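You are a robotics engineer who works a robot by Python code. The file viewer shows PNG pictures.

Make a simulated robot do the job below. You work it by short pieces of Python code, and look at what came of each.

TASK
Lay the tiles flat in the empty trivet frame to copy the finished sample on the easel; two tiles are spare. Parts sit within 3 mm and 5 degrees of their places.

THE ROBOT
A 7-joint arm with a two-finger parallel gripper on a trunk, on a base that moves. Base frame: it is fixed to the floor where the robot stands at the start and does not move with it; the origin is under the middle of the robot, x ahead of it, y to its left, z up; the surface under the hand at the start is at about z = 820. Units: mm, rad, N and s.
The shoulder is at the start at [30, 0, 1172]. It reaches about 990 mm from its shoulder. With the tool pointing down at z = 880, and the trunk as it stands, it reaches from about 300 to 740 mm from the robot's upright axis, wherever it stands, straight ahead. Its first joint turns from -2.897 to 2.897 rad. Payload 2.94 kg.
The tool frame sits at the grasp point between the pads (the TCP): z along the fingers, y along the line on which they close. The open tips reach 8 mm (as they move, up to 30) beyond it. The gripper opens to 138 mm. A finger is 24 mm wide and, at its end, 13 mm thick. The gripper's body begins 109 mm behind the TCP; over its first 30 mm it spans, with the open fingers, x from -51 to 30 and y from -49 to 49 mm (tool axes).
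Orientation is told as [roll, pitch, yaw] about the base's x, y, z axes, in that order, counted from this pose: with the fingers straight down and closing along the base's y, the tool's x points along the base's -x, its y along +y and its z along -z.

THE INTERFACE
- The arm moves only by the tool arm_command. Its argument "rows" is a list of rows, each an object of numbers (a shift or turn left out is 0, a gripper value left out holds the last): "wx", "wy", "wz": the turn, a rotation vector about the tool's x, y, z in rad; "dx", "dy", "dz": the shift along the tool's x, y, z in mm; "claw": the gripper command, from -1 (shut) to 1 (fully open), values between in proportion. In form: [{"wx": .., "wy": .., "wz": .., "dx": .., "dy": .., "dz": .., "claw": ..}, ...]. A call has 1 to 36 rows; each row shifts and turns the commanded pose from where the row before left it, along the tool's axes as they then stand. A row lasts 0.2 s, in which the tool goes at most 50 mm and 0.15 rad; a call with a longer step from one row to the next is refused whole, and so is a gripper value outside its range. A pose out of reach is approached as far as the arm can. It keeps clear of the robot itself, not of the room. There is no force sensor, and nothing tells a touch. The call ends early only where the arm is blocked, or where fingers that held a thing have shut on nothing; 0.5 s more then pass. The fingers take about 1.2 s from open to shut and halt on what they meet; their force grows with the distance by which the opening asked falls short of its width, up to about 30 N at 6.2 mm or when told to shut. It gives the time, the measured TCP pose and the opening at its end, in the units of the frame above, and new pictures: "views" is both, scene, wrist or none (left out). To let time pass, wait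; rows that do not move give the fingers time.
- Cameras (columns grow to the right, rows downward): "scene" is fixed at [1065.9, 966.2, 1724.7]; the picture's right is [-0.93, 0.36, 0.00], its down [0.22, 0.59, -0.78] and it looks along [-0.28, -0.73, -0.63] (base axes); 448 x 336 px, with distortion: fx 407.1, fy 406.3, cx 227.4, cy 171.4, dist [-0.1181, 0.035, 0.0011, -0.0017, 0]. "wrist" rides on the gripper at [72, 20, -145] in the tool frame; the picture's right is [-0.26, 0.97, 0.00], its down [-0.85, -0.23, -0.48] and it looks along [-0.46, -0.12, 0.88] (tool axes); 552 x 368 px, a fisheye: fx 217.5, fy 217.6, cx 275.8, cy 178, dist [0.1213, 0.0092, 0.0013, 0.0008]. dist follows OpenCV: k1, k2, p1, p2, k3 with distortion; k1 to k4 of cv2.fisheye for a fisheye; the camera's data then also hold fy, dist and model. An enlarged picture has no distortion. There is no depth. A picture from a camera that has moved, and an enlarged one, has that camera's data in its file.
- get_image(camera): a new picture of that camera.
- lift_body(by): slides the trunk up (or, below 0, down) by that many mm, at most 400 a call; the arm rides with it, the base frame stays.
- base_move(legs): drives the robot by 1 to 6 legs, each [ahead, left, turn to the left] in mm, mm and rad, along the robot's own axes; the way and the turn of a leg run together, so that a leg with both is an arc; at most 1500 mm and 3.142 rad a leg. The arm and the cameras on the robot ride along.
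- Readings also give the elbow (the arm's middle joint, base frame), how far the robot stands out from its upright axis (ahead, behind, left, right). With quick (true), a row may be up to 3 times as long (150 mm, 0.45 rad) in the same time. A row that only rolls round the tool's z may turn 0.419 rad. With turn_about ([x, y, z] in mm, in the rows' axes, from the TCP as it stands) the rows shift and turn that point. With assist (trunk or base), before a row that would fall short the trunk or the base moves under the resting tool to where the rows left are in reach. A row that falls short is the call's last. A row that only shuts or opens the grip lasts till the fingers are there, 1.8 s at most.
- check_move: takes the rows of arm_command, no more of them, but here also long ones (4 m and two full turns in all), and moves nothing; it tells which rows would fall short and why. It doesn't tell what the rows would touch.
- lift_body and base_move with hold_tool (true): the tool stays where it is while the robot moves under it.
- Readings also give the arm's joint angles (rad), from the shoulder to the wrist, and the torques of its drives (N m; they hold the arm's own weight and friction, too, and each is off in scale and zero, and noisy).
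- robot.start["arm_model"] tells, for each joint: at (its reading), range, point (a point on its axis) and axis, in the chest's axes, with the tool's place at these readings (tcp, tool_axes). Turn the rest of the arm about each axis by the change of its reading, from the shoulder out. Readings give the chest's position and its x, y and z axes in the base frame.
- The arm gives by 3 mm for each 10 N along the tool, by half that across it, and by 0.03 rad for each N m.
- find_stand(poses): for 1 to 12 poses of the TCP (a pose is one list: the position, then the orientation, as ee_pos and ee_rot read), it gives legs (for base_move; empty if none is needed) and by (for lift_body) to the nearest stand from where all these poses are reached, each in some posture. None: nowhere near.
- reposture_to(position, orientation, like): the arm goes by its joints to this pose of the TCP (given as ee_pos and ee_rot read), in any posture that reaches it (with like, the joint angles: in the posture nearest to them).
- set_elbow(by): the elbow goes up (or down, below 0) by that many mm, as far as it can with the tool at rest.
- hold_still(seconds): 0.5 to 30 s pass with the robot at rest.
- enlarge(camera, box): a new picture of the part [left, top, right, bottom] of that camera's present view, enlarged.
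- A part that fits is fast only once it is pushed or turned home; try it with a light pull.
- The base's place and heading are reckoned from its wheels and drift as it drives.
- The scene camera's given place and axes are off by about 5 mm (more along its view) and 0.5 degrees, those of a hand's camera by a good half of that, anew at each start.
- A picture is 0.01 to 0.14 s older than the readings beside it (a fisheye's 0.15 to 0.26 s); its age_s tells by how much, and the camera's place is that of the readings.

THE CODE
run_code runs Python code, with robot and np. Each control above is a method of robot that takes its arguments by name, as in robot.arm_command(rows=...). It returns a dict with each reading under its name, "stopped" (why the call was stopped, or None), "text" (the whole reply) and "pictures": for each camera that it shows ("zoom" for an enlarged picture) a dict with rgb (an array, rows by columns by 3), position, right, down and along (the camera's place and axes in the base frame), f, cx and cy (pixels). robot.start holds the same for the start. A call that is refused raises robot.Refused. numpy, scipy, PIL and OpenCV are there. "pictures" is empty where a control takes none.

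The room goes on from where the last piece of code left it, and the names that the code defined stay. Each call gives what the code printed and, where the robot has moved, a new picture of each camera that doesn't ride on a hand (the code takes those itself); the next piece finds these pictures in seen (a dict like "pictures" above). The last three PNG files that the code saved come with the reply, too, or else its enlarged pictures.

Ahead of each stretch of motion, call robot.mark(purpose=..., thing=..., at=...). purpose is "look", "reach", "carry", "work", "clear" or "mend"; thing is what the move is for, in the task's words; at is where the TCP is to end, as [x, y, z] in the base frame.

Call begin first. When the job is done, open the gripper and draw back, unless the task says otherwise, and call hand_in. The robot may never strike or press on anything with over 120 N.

Request:
begin()

```text
The code runs in /workdir/runs/start0.
clock: 0.0
ee_pos: [432.3, 11.8, 1168.7]
ee_rot: [0.0, 0.001, 0.001]
width: 137.9
joint angles: [0.223, 0.08, 0.271, 1.841, -0.023, 1.223, 0.054]
joint torques: [0.44, -12.5, 0.8, -7.61, 0.18, -0.06, 0.04]
elbow: [91.5, -4.4, 1527.3]
trunk travel left (down, up): [-392.0, 62.0]
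robot x, y, heading: [2.4, 1.2, 0.001]
stands out: [483.0, 283.0, 283.0, 283.0]
chest position: [0.8, 0.7, 1172.3]
chest axes: [[1.0, 0.0, 0.0], [0.0, 1.0, 0.0], [0.0, 0.0, 1.0]]
at 0 s; pictures: scene
```

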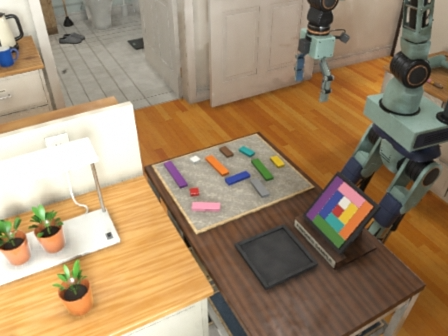

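```python
from PIL import Image
import cv2, json
print(robot.start.keys())
print(robot.start.get('arm_model'))
def save(p,name,scale=1):
    im=Image.fromarray(p['rgb'])
    if scale!=1: im=im.resize((int(im.width*scale),int(im.height*scale)),Image.LANCZOS)
    im.save(name)
z1=robot.enlarge(camera='scene',box=[150,125,310,245])
print(z1['text'])
z1=z1['pictures']['zoom']; print({k:v for k,v in z1.items() if k!='rgb'}, z1['rgb'].shape)
z2=robot.enlarge(camera='scene',box=[285,165,395,275])['pictures']['zoom']
w=robot.get_image(camera='wrist'); print(w['text']); w0=w['pictures']['wrist']
print({k:v for k,v in w0.items() if k!='rgb'})
save(z1,'z1.png');save(z2,'z2.png');save(w0,'w0.png',2)
```

```text
dict_keys(['stopped', 'text', 'clock', 'ee_pos', 'ee_rot', 'width', 'joint angles', 'joint torques', 'elbow', 'trunk travel left (down, up)', 'robot x, y, heading', 'stands out', 'chest position', 'chest axes', 'pictures', 'arm_model'])
{'at': [0.2241, 0.07976, 0.27053, 1.84185, -0.02286, 1.22278, 0.05341], 'range': [[-2.86234, 2.86234], [-1.46608, 2.05949], [-2.56563, 2.56563], [0.03491, 2.56563], [-2.86234, 2.86234], [-2.00713, 2.00713], [-3.00197, 3.00197]], 'point': [[30.0, 0.0, -140.0], [30.0, 0.0, 0.0], [38.4, -1.9, 107.7], [92.1, -4.8, 356.2], [208.9, 0.7, 350.2], [432.3, 12.6, 269.0], [432.3, 12.6, 199.0]], 'axis': [[0.0, 0.0, -1.0], [0.2222, 0.975, 0.0], [0.0777, -0.0177, 0.9968], [-0.0456, 0.9987, 0.0213], [0.9387, 0.0501, -0.341], [-0.0534, 0.9986, -0.0001], [0.0, -0.0001, -1.0]], 'slides': [False, False, False, False, False, False, False], 'tcp': [432.3, 12.6, -3.0], 'tool_axes': [[-1.0, 0.0, 0.0], [0.0, 1.0, -0.0001], [0.0, -0.0001, -1.0]]}
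2.74 times; it has an f, cx and cy of its own
{'position': array([1065.9,  966.2, 1724.7]), 'right': array([-0.9342,  0.3568,  0.    ]), 'down': array([ 0.2238,  0.5858, -0.7789]), 'along': array([-0.2779, -0.7276, -0.6271]), 'f': 1117.2, 'cx': 216.3, 'cy': 128.5, 'age_s': 0.034} (333, 448, 3)
taken
{'position': array([ 360.9,   30.9, 1314.1]), 'right': array([2.623e-01, 9.650e-01, 1.000e-04]), 'down': array([ 0.849 , -0.2307,  0.4754]), 'along': array([ 0.4587, -0.1246, -0.8798]), 'f': 217.5, 'cx': 275.8, 'cy': 178.0, 'fy': 217.6, 'dist': array([0.1213, 0.0092, 0.0013, 0.0008]), 'model': 'fisheye', 'age_s': 0.189}
at 0 s; pictures: z1.png, z2.png, w0.png
```

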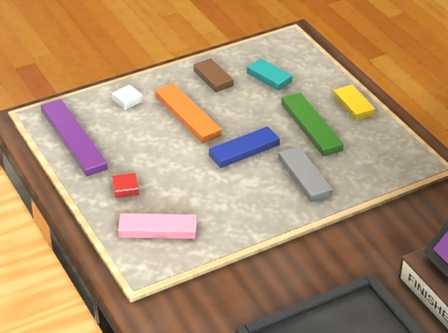

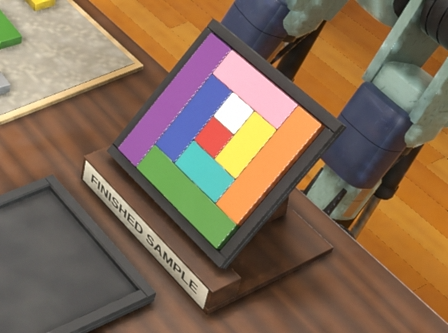

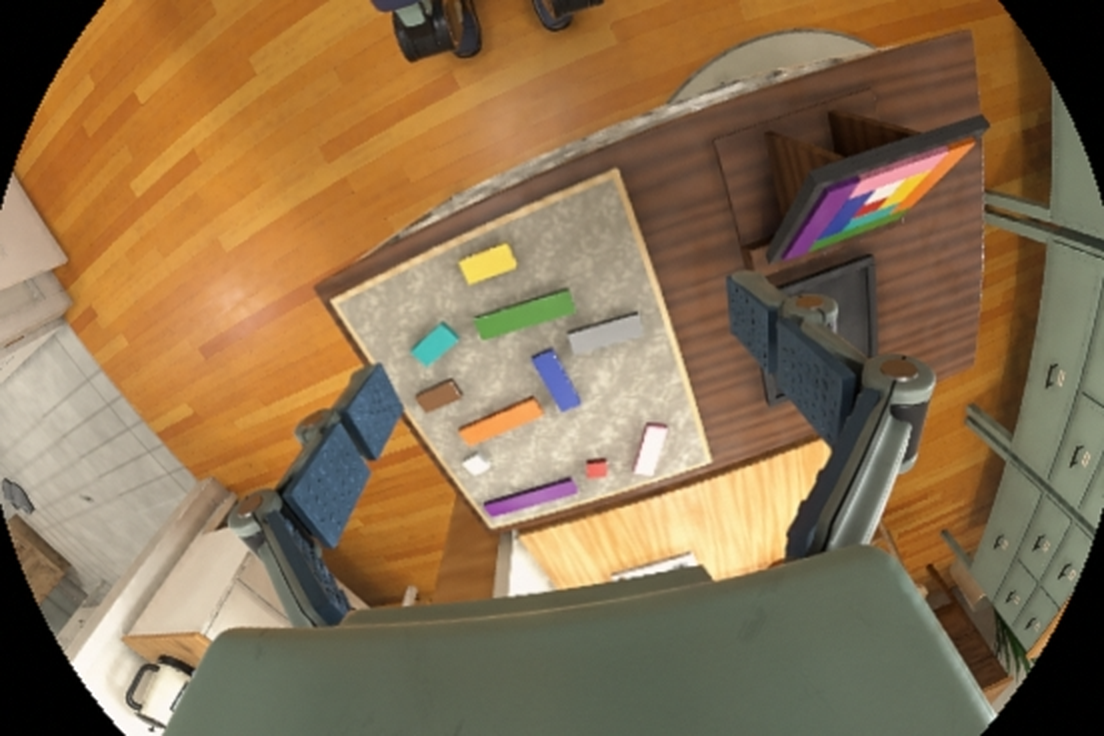

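```python
def zoom(cam,box):
    return robot.enlarge(camera=cam,box=box)['pictures']['zoom']
zf=zoom('scene',[230,215,325,295]); zs=zoom('scene',[298,170,382,255])
zw=zoom('wrist',[340,40,510,220])
for p,n in((zf,'zf'),(zs,'zs'),(zw,'zw')):
    print({k:v for k,v in p.items() if k!='rgb'}, p['rgb'].shape); save(p,n+'.png',2)
```

```text
{'position': array([1065.9,  966.2, 1724.7]), 'right': array([-0.9342,  0.3568,  0.    ]), 'down': array([ 0.2238,  0.5858, -0.7789]), 'along': array([-0.2779, -0.7276, -0.6271]), 'f': 1646.7, 'cx': 17.4, 'cy': -177.0, 'age_s': 0.034} (333, 448, 3)
{'position': array([1065.9,  966.2, 1724.7]), 'right': array([-0.9342,  0.3568,  0.    ]), 'down': array([ 0.2238,  0.5858, -0.7789]), 'along': array([-0.2779, -0.7276, -0.6271]), 'f': 1555.6, 'cx': -214.0, 'cy': 5.6, 'age_s': 0.034} (333, 448, 3)
{'position': array([ 360.9,   30.9, 1314.1]), 'right': array([2.623e-01, 9.650e-01, 1.000e-04]), 'down': array([ 0.849 , -0.2307,  0.4754]), 'along': array([ 0.4587, -0.1246, -0.8798]), 'f': 421.9, 'cx': -128.1, 'cy': 421.5, 'age_s': 0.189} (552, 552, 3)
at 0 s; pictures: zf.png, zs.png, zw.png
```

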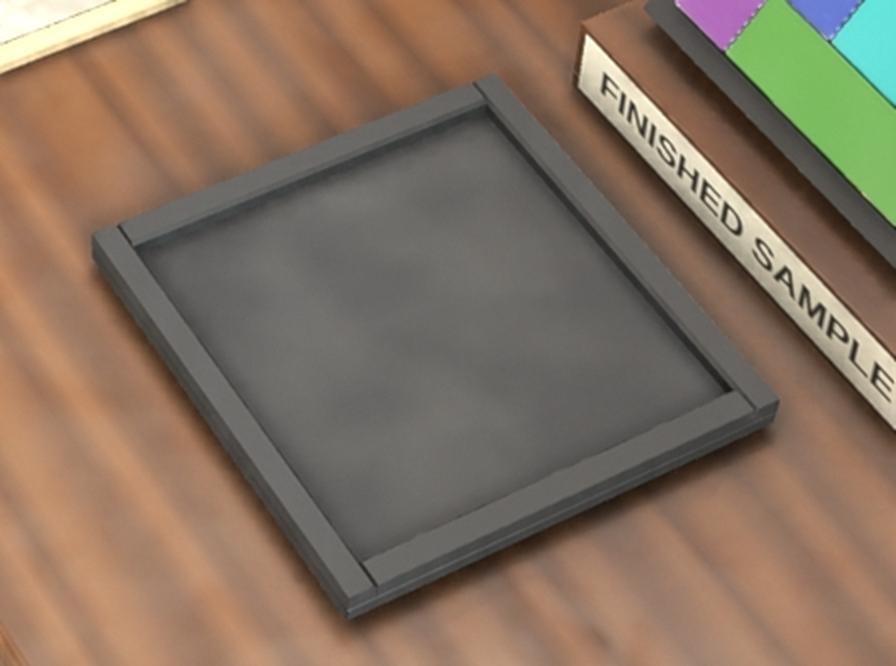

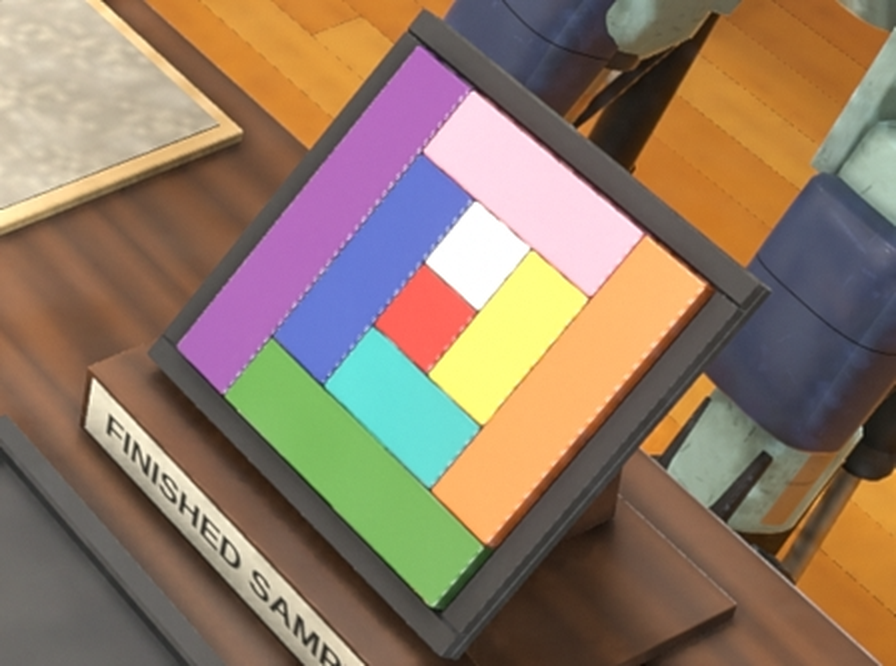

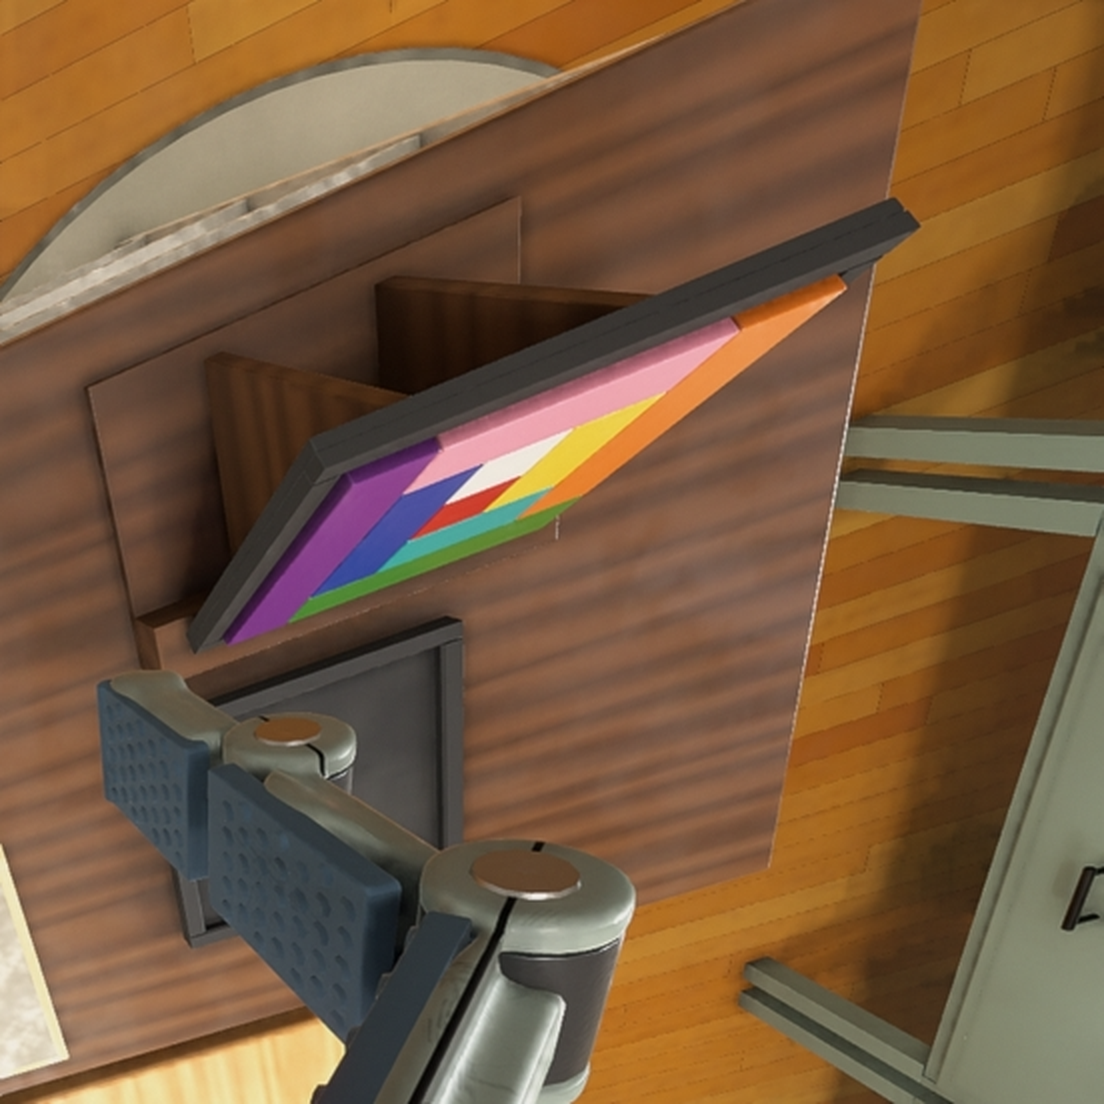

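```python
def ray(p,u,v):
    if p.get('model')=='fisheye':
        K=np.array([[p['f'],0,p['cx']],[0,p['fy'],p['cy']],[0,0,1.]])
        x,y=cv2.fisheye.undistortPoints(np.array([[[u,v]]],float),K,np.array(p['dist']))[0,0]
    elif 'dist' in p:
        K=np.array([[p['f'],0,p['cx']],[0,p['fy'],p['cy']],[0,0,1.]])
        x,y=cv2.undistortPoints(np.array([[[u,v]]],float),K,np.array(p['dist']))[0,0]
    else: x=(u-p['cx'])/p['f']; y=(v-p['cy'])/p['f']
    d=np.array(p['along'])+x*np.array(p['right'])+y*np.array(p['down'])
    return np.array(p['position'],float), d/np.linalg.norm(d)
def onz(p,u,v,z):
    o,d=ray(p,u,v); return o+d*(z-o[2])/d[2]
def tri(rs):
    A=np.zeros((3,3));b=np.zeros(3)
    for o,d in rs:
        M=np.eye(3)-np.outer(d,d);A+=M;b+=M@o
    X=np.linalg.solve(A,b)
    return X,[np.linalg.norm(np.cross(X-o,d)) for o,d in rs]
def proj(p,X):
    X=np.atleast_2d(X)-np.array(p['position'])
    c=np.stack([X@p['right'],X@p['down'],X@p['along']],1)
    return np.stack([c[:,0]/c[:,2]*p['f']+p['cx'],c[:,1]/c[:,2]*p['f']+p['cy']],1)
zwt=zoom('wrist',[195,110,345,265])
zwt2=zoom('wrist',[150,70,370,280])
zt=zoom('scene',[158,135,292,220])
for p,n,s in((zwt,'zwt',2),(zwt2,'zwt2',2),(zt,'zt',3)):
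    print({k:v for k,v in p.items() if k!='rgb'}, p['rgb'].shape); save(p,n+'.png',s)
```

```text
{'position': array([ 360.9,   30.9, 1314.1]), 'right': array([2.623e-01, 9.650e-01, 1.000e-04]), 'down': array([ 0.849 , -0.2307,  0.4754]), 'along': array([ 0.4587, -0.1246, -0.8798]), 'f': 730.4, 'cx': 297.7, 'cy': 240.1, 'age_s': 0.189} (552, 552, 3)
{'position': array([ 360.9,   30.9, 1314.1]), 'right': array([2.623e-01, 9.650e-01, 1.000e-04]), 'down': array([ 0.849 , -0.2307,  0.4754]), 'along': array([ 0.4587, -0.1246, -0.8798]), 'f': 485.4, 'cx': 320.2, 'cy': 284.3, 'age_s': 0.189} (552, 552, 3)
{'position': array([1065.9,  966.2, 1724.7]), 'right': array([-0.9342,  0.3568,  0.    ]), 'down': array([ 0.2238,  0.5858, -0.7789]), 'along': array([-0.2779, -0.7276, -0.6271]), 'f': 1355.1, 'cx': 231.7, 'cy': 145.9, 'age_s': 0.034} (333, 448, 3)
at 0 s; pictures: zwt.png, zwt2.png, zt.png
```

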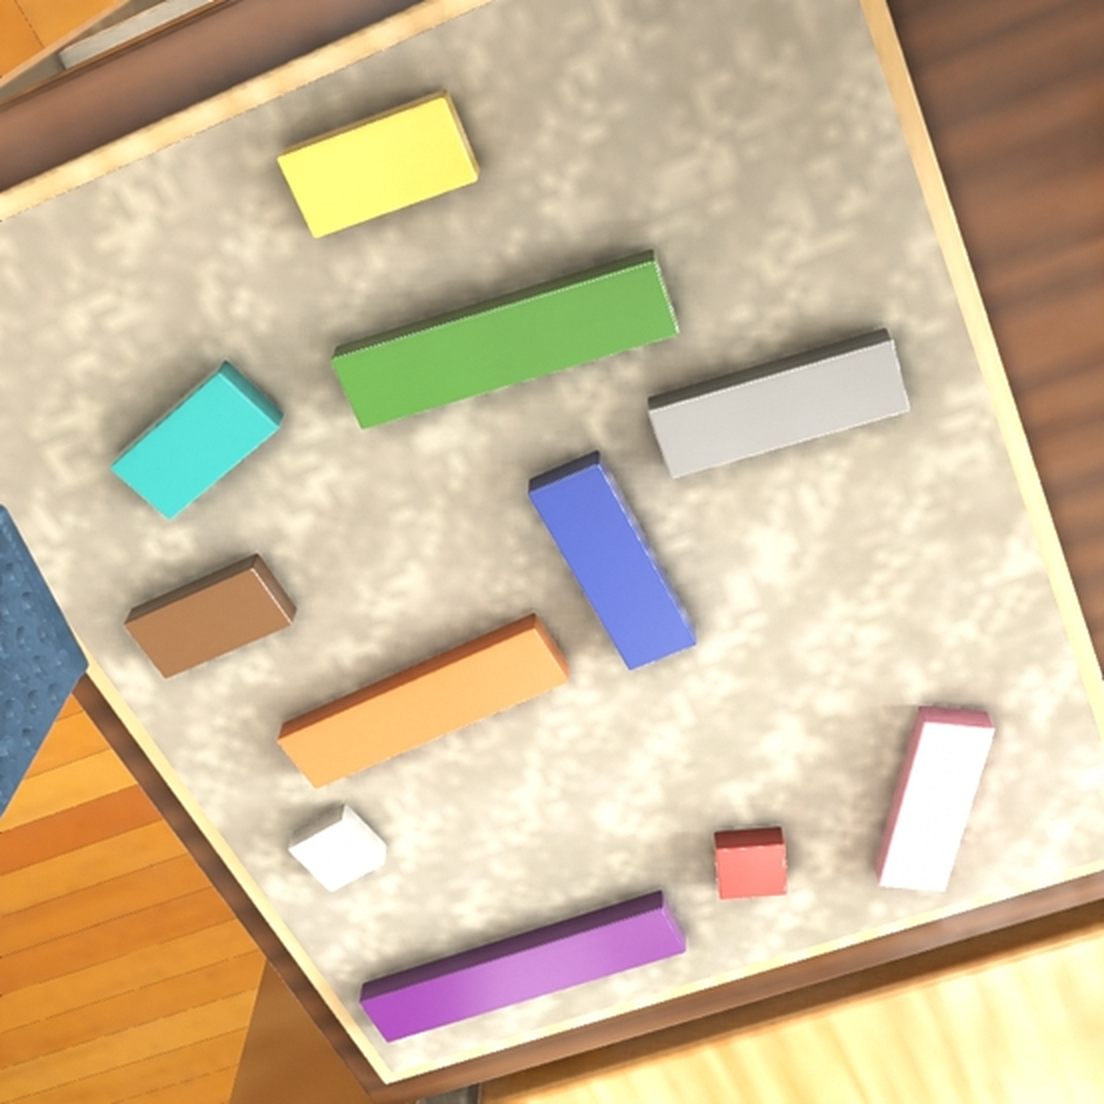

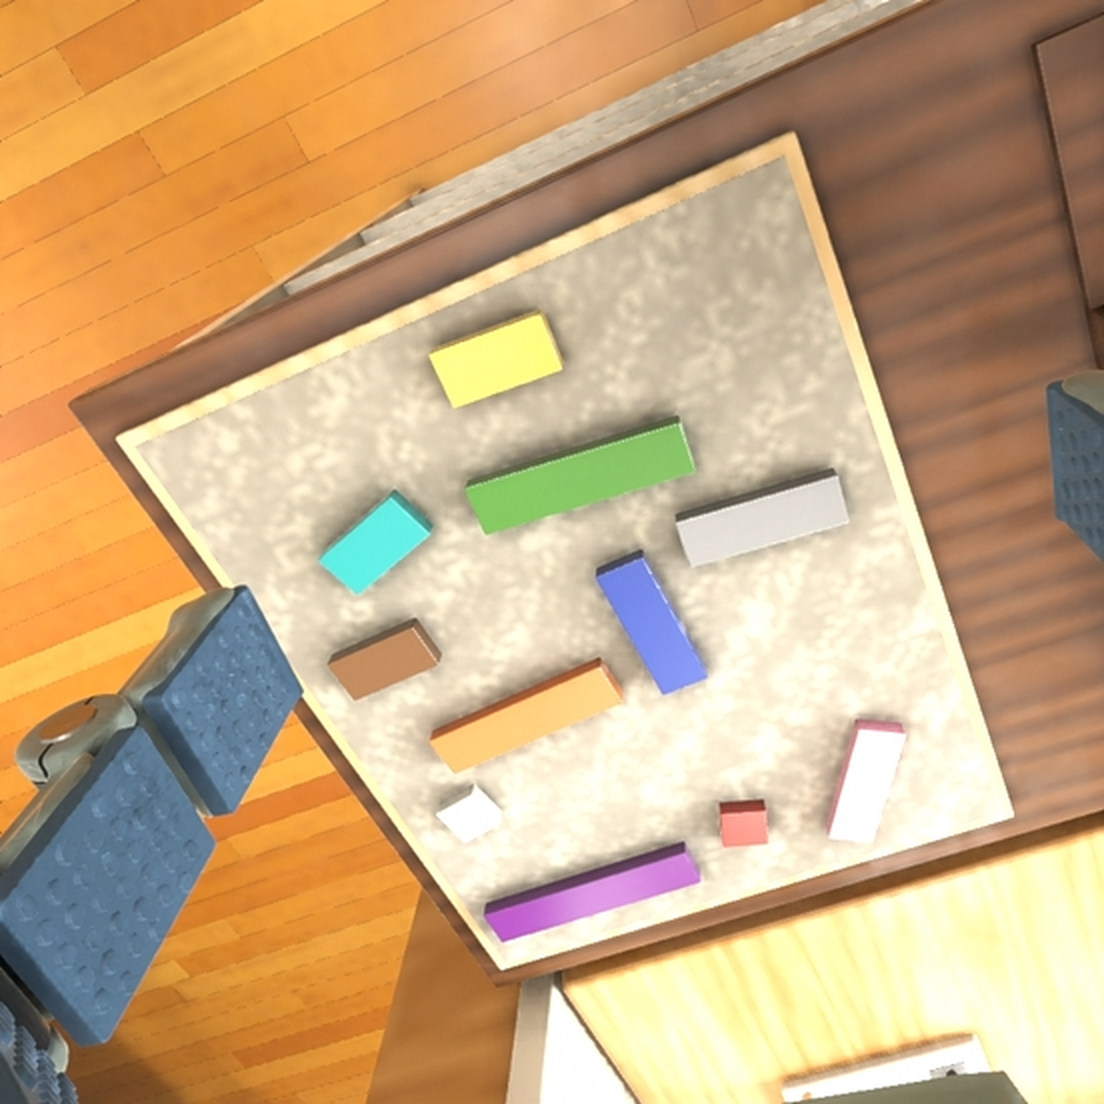

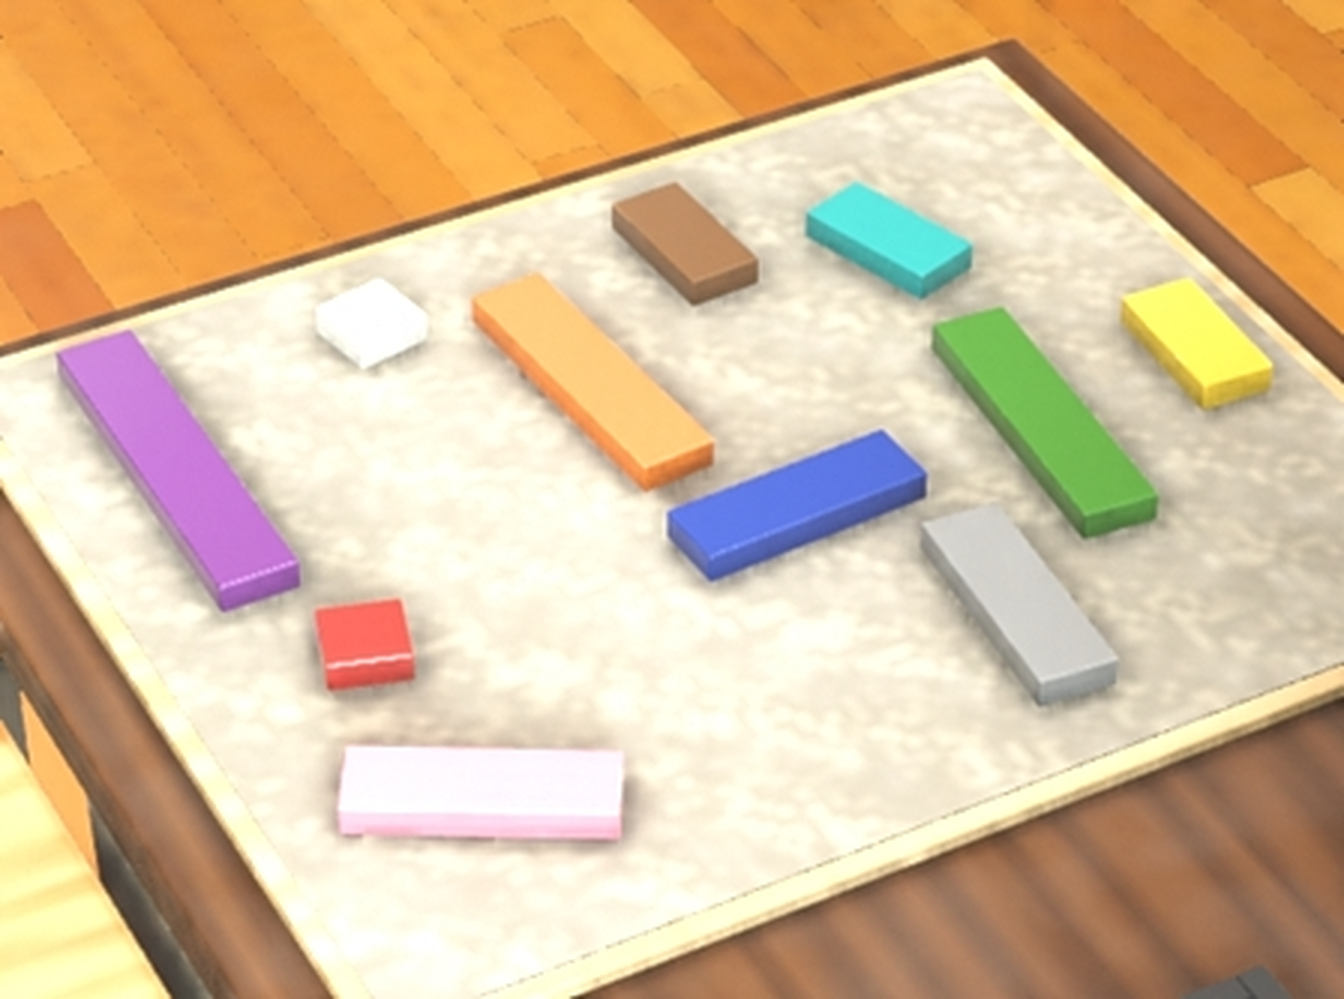

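```python
def S(U,V,s): return ((U+0.5)/s-0.5,(V+0.5)/s-0.5)
cor={'green':([(333,357),(655,260),(679,334),(361,428)],[(1002,308),(1157,493),(1087,513),(933,324)]),
'blue':([(530,492),(600,464),(696,644),(631,670)],[(883,430),(926,473),(711,557),(668,513)]),
'purple':([(361,1000),(665,906),(685,950),(386,1041)],[(131,331),(298,562),(221,588),(57,352)]),
'yellow':([(278,159),(445,96),(476,180),(315,238)],[(1190,279),(1272,364),(1204,382),(1122,296)]),
'red':([(716,847),(784,843),(787,894),(720,898)],[(401,600),(413,654),(327,664),(315,607)]),
'pink':([(923,723),(994,728),(946,891),(880,886)],[(624,751),(622,814),(339,810),(345,745)]),
'orange':([(279,740),(534,627),(565,680),(315,787)],[(537,273),(713,440),(646,465),(472,297)]),
'teal':([(111,467),(220,371),(279,425),(169,519)],[(856,183),(971,245),(921,274),(807,213)]),
}
for k,(a,b) in cor.items():
    P=[]
    for aa,bb in zip(a,b):
        X,e=tri([ray(zwt,*S(*aa,2)),ray(zt,*S(*bb,3))]);P.append(X)
        print(k,X.round(1),np.round(e,1))
    P=np.array(P);print('  sides',np.linalg.norm(P-np.roll(P,-1,0),axis=1).round(1))
print('frame')
for aa,bb in [((463,622),(778,400)),((189,944),(93,234))]:
    print(tri([ray(zw,*S(*aa,2)),ray(zf,*S(*bb,2))]))
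print('sample')
for aa,bb in [((352,487),(418,45)),((846,289),(707,285)),((227,643),(178,349)),((919,225),(760,285))]:
    print(tri([ray(zw,*S(*aa,2)),ray(zs,*S(*bb,2))]))
print('mat')
print(tri([ray(zwt2,*S(794,131,2)),ray(zs,*S(241,130,2))]))
print(tri([ray(zwt2,*S(116,438,2)),ray(zt,*S(985,57,3))]))
print('table',tri([ray(zwt2,*S(69,403,2)),ray(zt,*S(1014,39,3))]))
```

```text
green [ 537.3 -113.1  826.3] [4.7 4.7]
green [532.2   7.4 828.1] [3.6 3.6]
green [560.4   9.4 829.6] [4.1 4.1]
green [ 565.9 -112.   828. ] [5.3 5.3]
  sides [120.7  28.3 121.5  28.6]
blue [607.7 -59.5 829.3] [4.9 4.9]
blue [603.3 -31.1 829.6] [4.5 4.5]
blue [690.  -14.7 831.4] [5. 5.]
blue [695.3 -42.6 831.2] [5.4 5.4]
  sides [28.7 88.3 28.4 89.2]
purple [ 840.7 -208.3  833. ] [5.9 5.9]
purple [821.4 -60.2 833.5] [4.8 4.8]
purple [849.4 -57.6 833.2] [5.3 5.3]
purple [ 868.9 -205.8  833.2] [6.1 6.1]
  sides [149.4  28.1 149.5  28.3]
yellow [ 464.  -106.5  824.3] [4.9 4.9]
yellow [459.6 -46.3 825.4] [3.3 3.3]
yellow [488.6 -44.2 827.2] [3.9 3.9]
yellow [ 493.2 -103.7  826.3] [4.8 4.8]
  sides [60.4 29.2 59.7 29.4]
red [794.8 -30.7 832.3] [5.1 5.1]
red [799.6  -2.1 833.2] [4.9 4.9]
red [827.7  -6.6 834.2] [5. 5.]
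red [822.9 -35.7 833.7] [4.8 4.8]
  sides [29.1 28.4 29.4 28.6]
pink [751.3  66.1 833. ] [5.2 5.2]
pink [761.7  93.6 833.1] [4.8 4.8]
pink [844.3  60.9 834.3] [4.9 4.9]
pink [833.7  33.4 834.6] [4.7 4.7]
  sides [29.4 88.8 29.5 88.7]
orange [ 691.1 -191.3  831. ] [5.9 5.9]
orange [666.  -74.8 830.4] [5. 5.]
orange [693.2 -69.6 831.3] [5.3 5.3]
orange [ 718.3 -185.6  831.2] [5.9 5.9]
  sides [119.1  27.7 118.7  27.8]
teal [ 556.7 -207.5  826.9] [6.1 6.1]
teal [ 531.6 -154.4  825.9] [5.1 5.1]
teal [ 557.3 -141.3  827.8] [4.6 4.6]
teal [ 582.4 -194.5  828.3] [6.3 6.3]
  sides [58.7 28.9 58.8 28.8]
frame
(array([581.16584775, 396.13646974, 830.77490092]), [np.float64(0.9035271834895388), np.float64(0.9035271834895862)])
(array([769.98563079, 242.45342487, 828.81512017]), [np.float64(2.6058312491993285), np.float64(2.605831249199488)])
sample
(array([448.66524159, 236.51696739, 982.57323614]), [np.float64(1.11596885017241), np.float64(1.11596885017242)])
(array([428.43974405, 385.65637679, 985.08279424]), [np.float64(0.5359683845521123), np.float64(0.5359683845521145)])
(array([542.64358634, 248.82104901, 867.56725577]), [np.float64(1.6675899862694066), np.float64(1.6675899862693306)])
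(array([415.03545124, 396.04829905, 990.0246109 ]), [np.float64(1.263505342903828), np.float64(1.2635053429038359)])
mat
(array([413.60486305,  91.99766957, 812.23042384]), [np.float64(1.1575063828523344), np.float64(1.1575063828524312)])
(array([ 464.68198518, -290.68219119,  811.34535171]), [np.float64(6.028943968989149), np.float64(6.028943968989105)])
table (array([ 441.84914416, -311.31047358,  801.98713986]), [np.float64(5.935709608964841), np.float64(5.935709608965009)])
at 0 s; pictures: none, as the robot has not moved
```

```python
za=zoom('scene',[280,0,448,280]); save(za,'za.png',3)
zb=zoom('wrist',[130,0,470,160]); save(zb,'zb.png',2)
sc=robot.get_image(camera='scene')['pictures']['scene']; save(sc,'sc.png',3)
print({k:v for k,v in sc.items() if k!='rgb'})
print({k:v for k,v in zb.items() if k!='rgb'})
print(robot.find_stand(poses=[[845,-133,830,0,0,1.57],[750,390,830,0,0,0],[476,-75,830,0,0,1.57],[600,250,830,0,0,0]])['text'])
```

```text
{'position': array([1065.9,  966.2, 1724.7]), 'right': array([-0.9342,  0.3568,  0.    ]), 'down': array([ 0.2238,  0.5858, -0.7789]), 'along': array([-0.2779, -0.7276, -0.6271]), 'f': 407.1, 'cx': 227.4, 'cy': 171.4, 'fy': 406.3, 'dist': array([-0.1181,  0.035 ,  0.0011, -0.0017,  0.    ]), 'model': 'radial', 'age_s': 0.034}
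{'position': array([ 360.9,   30.9, 1314.1]), 'right': array([2.623e-01, 9.650e-01, 1.000e-04]), 'down': array([ 0.849 , -0.2307,  0.4754]), 'along': array([ 0.4587, -0.1246, -0.8798]), 'f': 253.6, 'cx': 223.0, 'cy': 437.0, 'age_s': 0.189}
legs: None
by: None
at 0 s; pictures: scene, za.png, zb.png, sc.png
```

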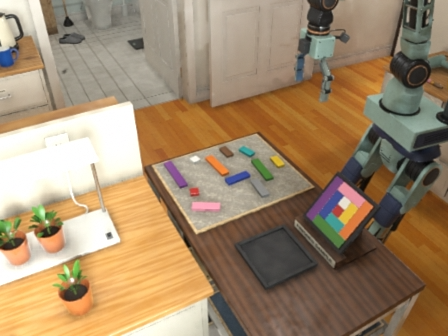

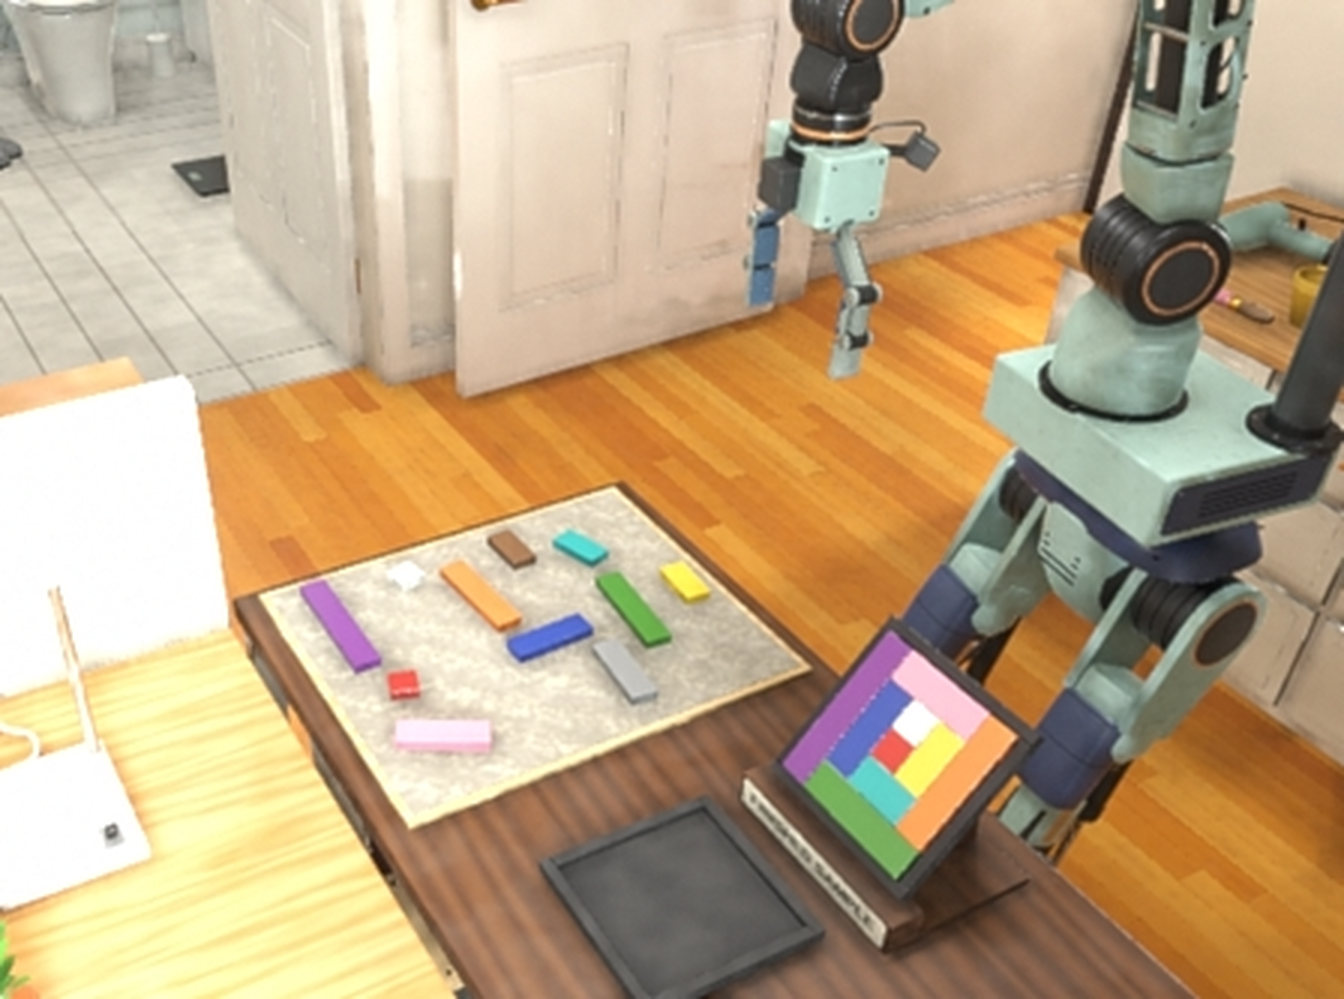

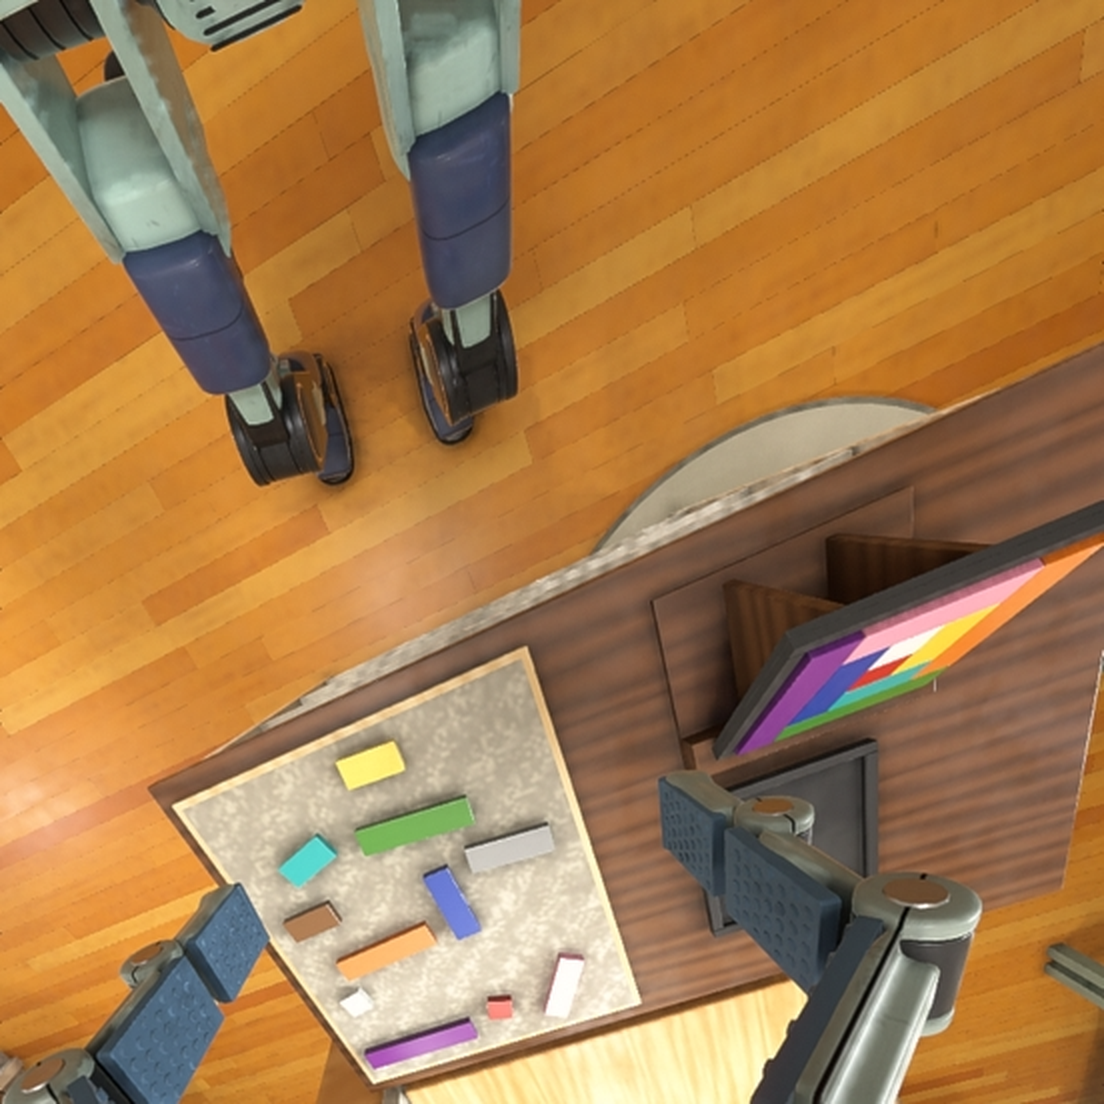

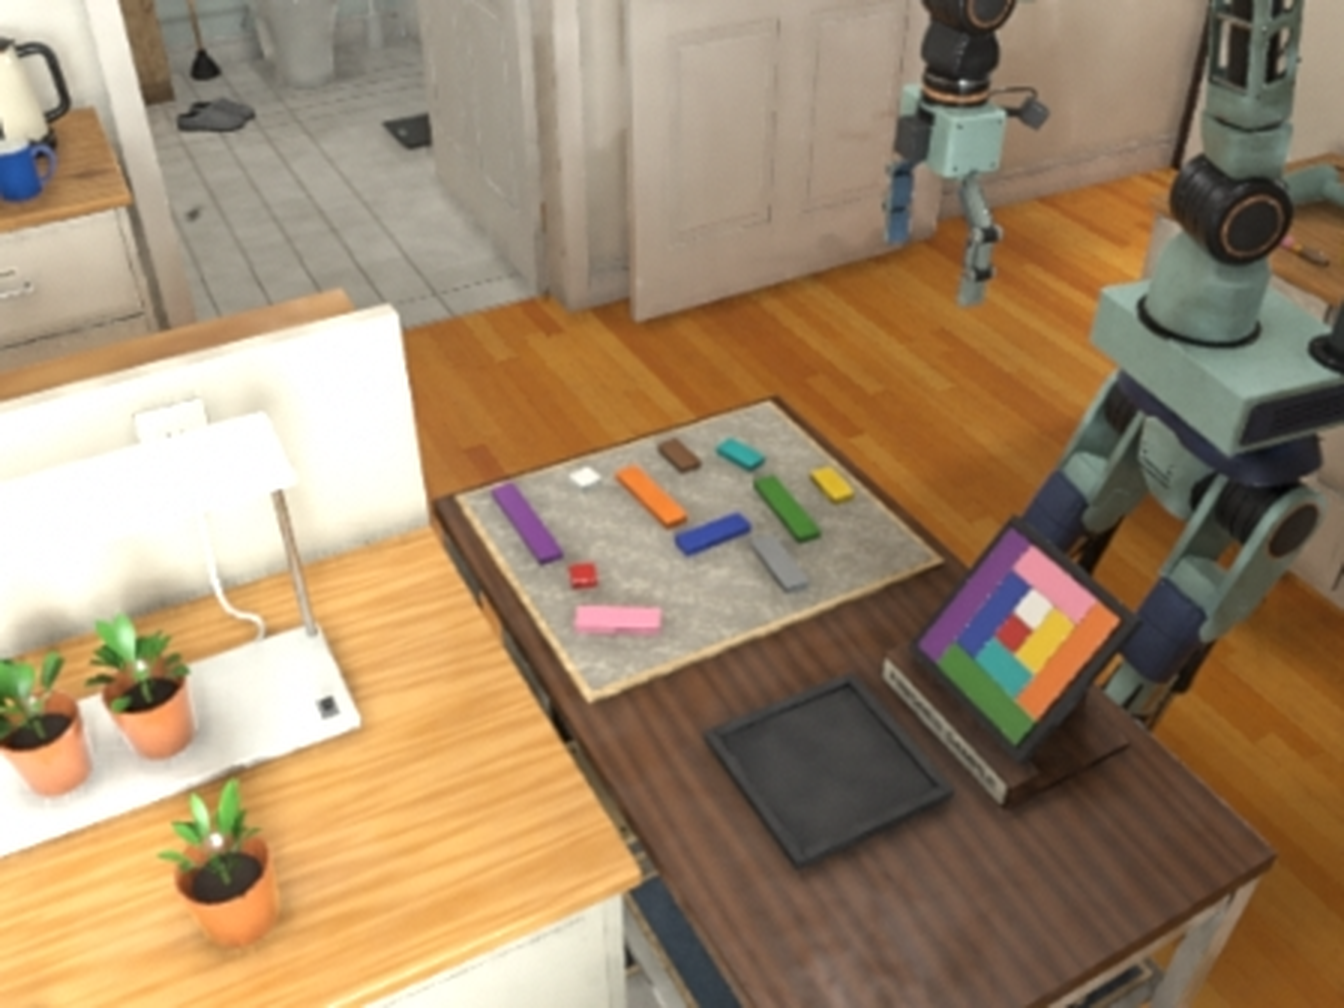

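```python
def fs(poses):
    r=robot.find_stand(poses=poses); return r['text'].replace('\n',' ')
for nm,ps in {'purple':[[845,-133,830,0,0,1.57]],'pink':[[798,63,830,0,0,0]],'frame':[[740,380,830,0,0,0]],'fr2':[[740,380,830,0,0,0],[845,-133,830,0,0,1.57]],'fr3':[[735,340,830,0,0,0],[845,-133,830,0,0,1.57]],'y':[[476,-75,830,0,0,1.57]],'fr4':[[680,320,830,0,0,0],[845,-133,830,0,0,1.57]]}.items():
    print(nm,fs(ps))
for x in (720,740,750,760,780,820):
    r=robot.check_move(rows=[dict(dx=-(x-432.3),dz=1168.7-830)]); print(x,r['text'])
print('toe',onz(zb,*S(335,487,2),0),onz(zb,*S(455,444,2),0))
print('rug',onz(zb,*S(600,545,2),0),onz(zb,*S(700,450,2),0),onz(zb,*S(850,397,2),0),onz(zb,*S(935,410,2),0))
print('knee L',tri([ray(zb,*S(460,130,2)),ray(za,*S(1085,720,3))]))
print('knee R',tri([ray(zb,*S(170,250,2)),ray(za,*S(950,590,3))]))
for uv in [(150,790),(500,628),(1100,350),(1062,887)]: print('edge',onz(zb,*S(*uv,2),815))
```

```text
purple legs: [[525.0, -600.0, 0.0]] by: 0.0
pink legs: None by: None
frame legs: [[525.0, 900.0, 0.0]] by: 0.0
fr2 legs: None by: None
fr3 legs: None by: None
y legs: [] by: 0.0
fr4 legs: None by: None
720 every row is in reach
740 every row is in reach
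750 would fall short: row 1 (row 1: the arm is stretched; short by 13.0 mm and 0.0 rad; no clear posture reaches the last pose from here; it does with the base 100.0 mm ahead and 0.0 to the left; it does with the tool turned by [0.0, -0.262, 0.0] rad about the base axes; with assist the robot looks for a place from which the rows are in reach)
760 would fall short: row 1 (row 1: the arm is stretched; short by 27.0 mm and 0.0 rad; no clear posture reaches the last pose from here; it does with the base 100.0 mm ahead and 0.0 to the left; it does with the tool turned by [0.367, -0.367, 0.0] rad about the base axes; with assist the robot looks for a place from which the rows are in reach)
780 would fall short: row 1 (row 1: the arm is stretched; short by 52.0 mm and 0.0 rad; no clear posture reaches the last pose from here; it does with the base 100.0 mm ahead and 0.0 to the left; it does with the tool turned by [0.0, -0.524, 0.0] rad about the base axes; with assist the robot looks for a place from which the rows are in reach)
820 would fall short: row 1 (row 1: the arm is stretched; short by 102.0 mm and 0.0 rad; no clear posture reaches the last pose from here; it does with the base 200.0 mm ahead and 0.0 to the left; it does with the tool turned by [0.0, -0.524, 0.0] rad about the base axes; with assist the robot looks for a place from which the rows are in reach)
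toe [  99.14578999 -138.76191892    0.        ] [ 97.20454091 120.38190978   0.        ]
rug [346.01262803 381.72431515   0.        ] [236.68256946 597.41380792   0.        ] [230.29611096 882.64667006   0.        ] [ 294.75396582 1046.24137144    0.        ]
knee L (array([ 41.21578814, 127.8796317 , 650.08895772]), [np.float64(8.601946341547931), np.float64(8.601946341548025)])
knee R (array([  33.43002992, -141.60659114,  639.04548522]), [np.float64(8.919251577363157), np.float64(8.919251577363346)])
edge [ 446.20476903 -307.51257205  815.        ]
edge [394.03706283  71.02705452 815.        ]
edge [331.31005731 524.91656292 815.        ]
edge [819.73043247 629.36653071 815.        ]
at 0 s; pictures: scene
```

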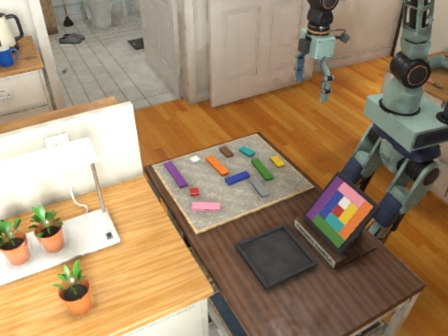

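```python
def projraw(p,X):
    X=np.atleast_2d(X)-np.array(p['position'])
    c=np.stack([X@p['right'],X@p['down'],X@p['along']],1)
    K=np.array([[p['f'],0,p['cx']],[0,p['fy'],p['cy']],[0,0,1.]])
    if p['model']=='fisheye':
        return cv2.fisheye.projectPoints(c[None].astype(float),np.zeros(3),np.zeros(3),K,np.array(p['dist']))[0][0]
    return cv2.projectPoints(c.astype(float),np.zeros(3),np.zeros(3),K,np.array(p['dist']))[0][:,0]
def zoom_at(cam,raw,X,half):
    u,v=projraw(raw,X)[0]; H,W=raw['rgb'].shape[:2]
    hx,hy=(half,half) if np.isscalar(half) else half
    return zoom(cam,[int(max(0,u-hx)),int(max(0,v-hy)),int(min(W,u+hx)),int(min(H,v+hy))])
nvec=np.array([.9906,.1368]);tvec=np.array([-.1368,.9906])
for uv in [(330,680),(500,600),(700,503),(850,445)]:
    print([round(float(onz(zb,*S(*uv,2),z)[:2]@nvec),1) for z in (0,150,400,700,800)])
f1=zoom('wrist',[345,115,425,195]); f2=zoom('wrist',[145,165,225,245])
f3=zoom_at('scene',sc,[432,12,1190],(37,28))
im=np.hstack([f1['rgb'],f2['rgb']]);Image.fromarray(im).resize((im.shape[1]*3//2,im.shape[0]*3//2),Image.LANCZOS).save('a.png')
save(f3,'b.png',3)
t1=zoom_at('wrist',w0,[650,-37,828],35); save(t1,'c.png',2)
for p in (f1,f2,f3,t1): print({k:v for k,v in p.items() if k in('f','cx','cy')},p['rgb'].shape)
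```

```text
[407.4, 402.2, 393.5, 383.1, 379.6]
[408.6, 403.3, 394.4, 383.7, 380.1]
[404.9, 399.9, 391.7, 381.9, 378.6]
[426.9, 419.5, 407.1, 392.2, 387.2]
{'f': 1221.0, 'cx': -398.0, 'cy': 423.1} (552, 552, 3)
{'f': 1285.5, 'cx': 856.0, 'cy': 98.2} (552, 552, 3)
{'f': 2307.8, 'cx': -259.1, 'cy': 717.7} (333, 448, 3)
{'f': 1689.0, 'cx': 250.6, 'cy': 188.3} (552, 552, 3)
at 0 s; pictures: a.png, b.png, c.png
```

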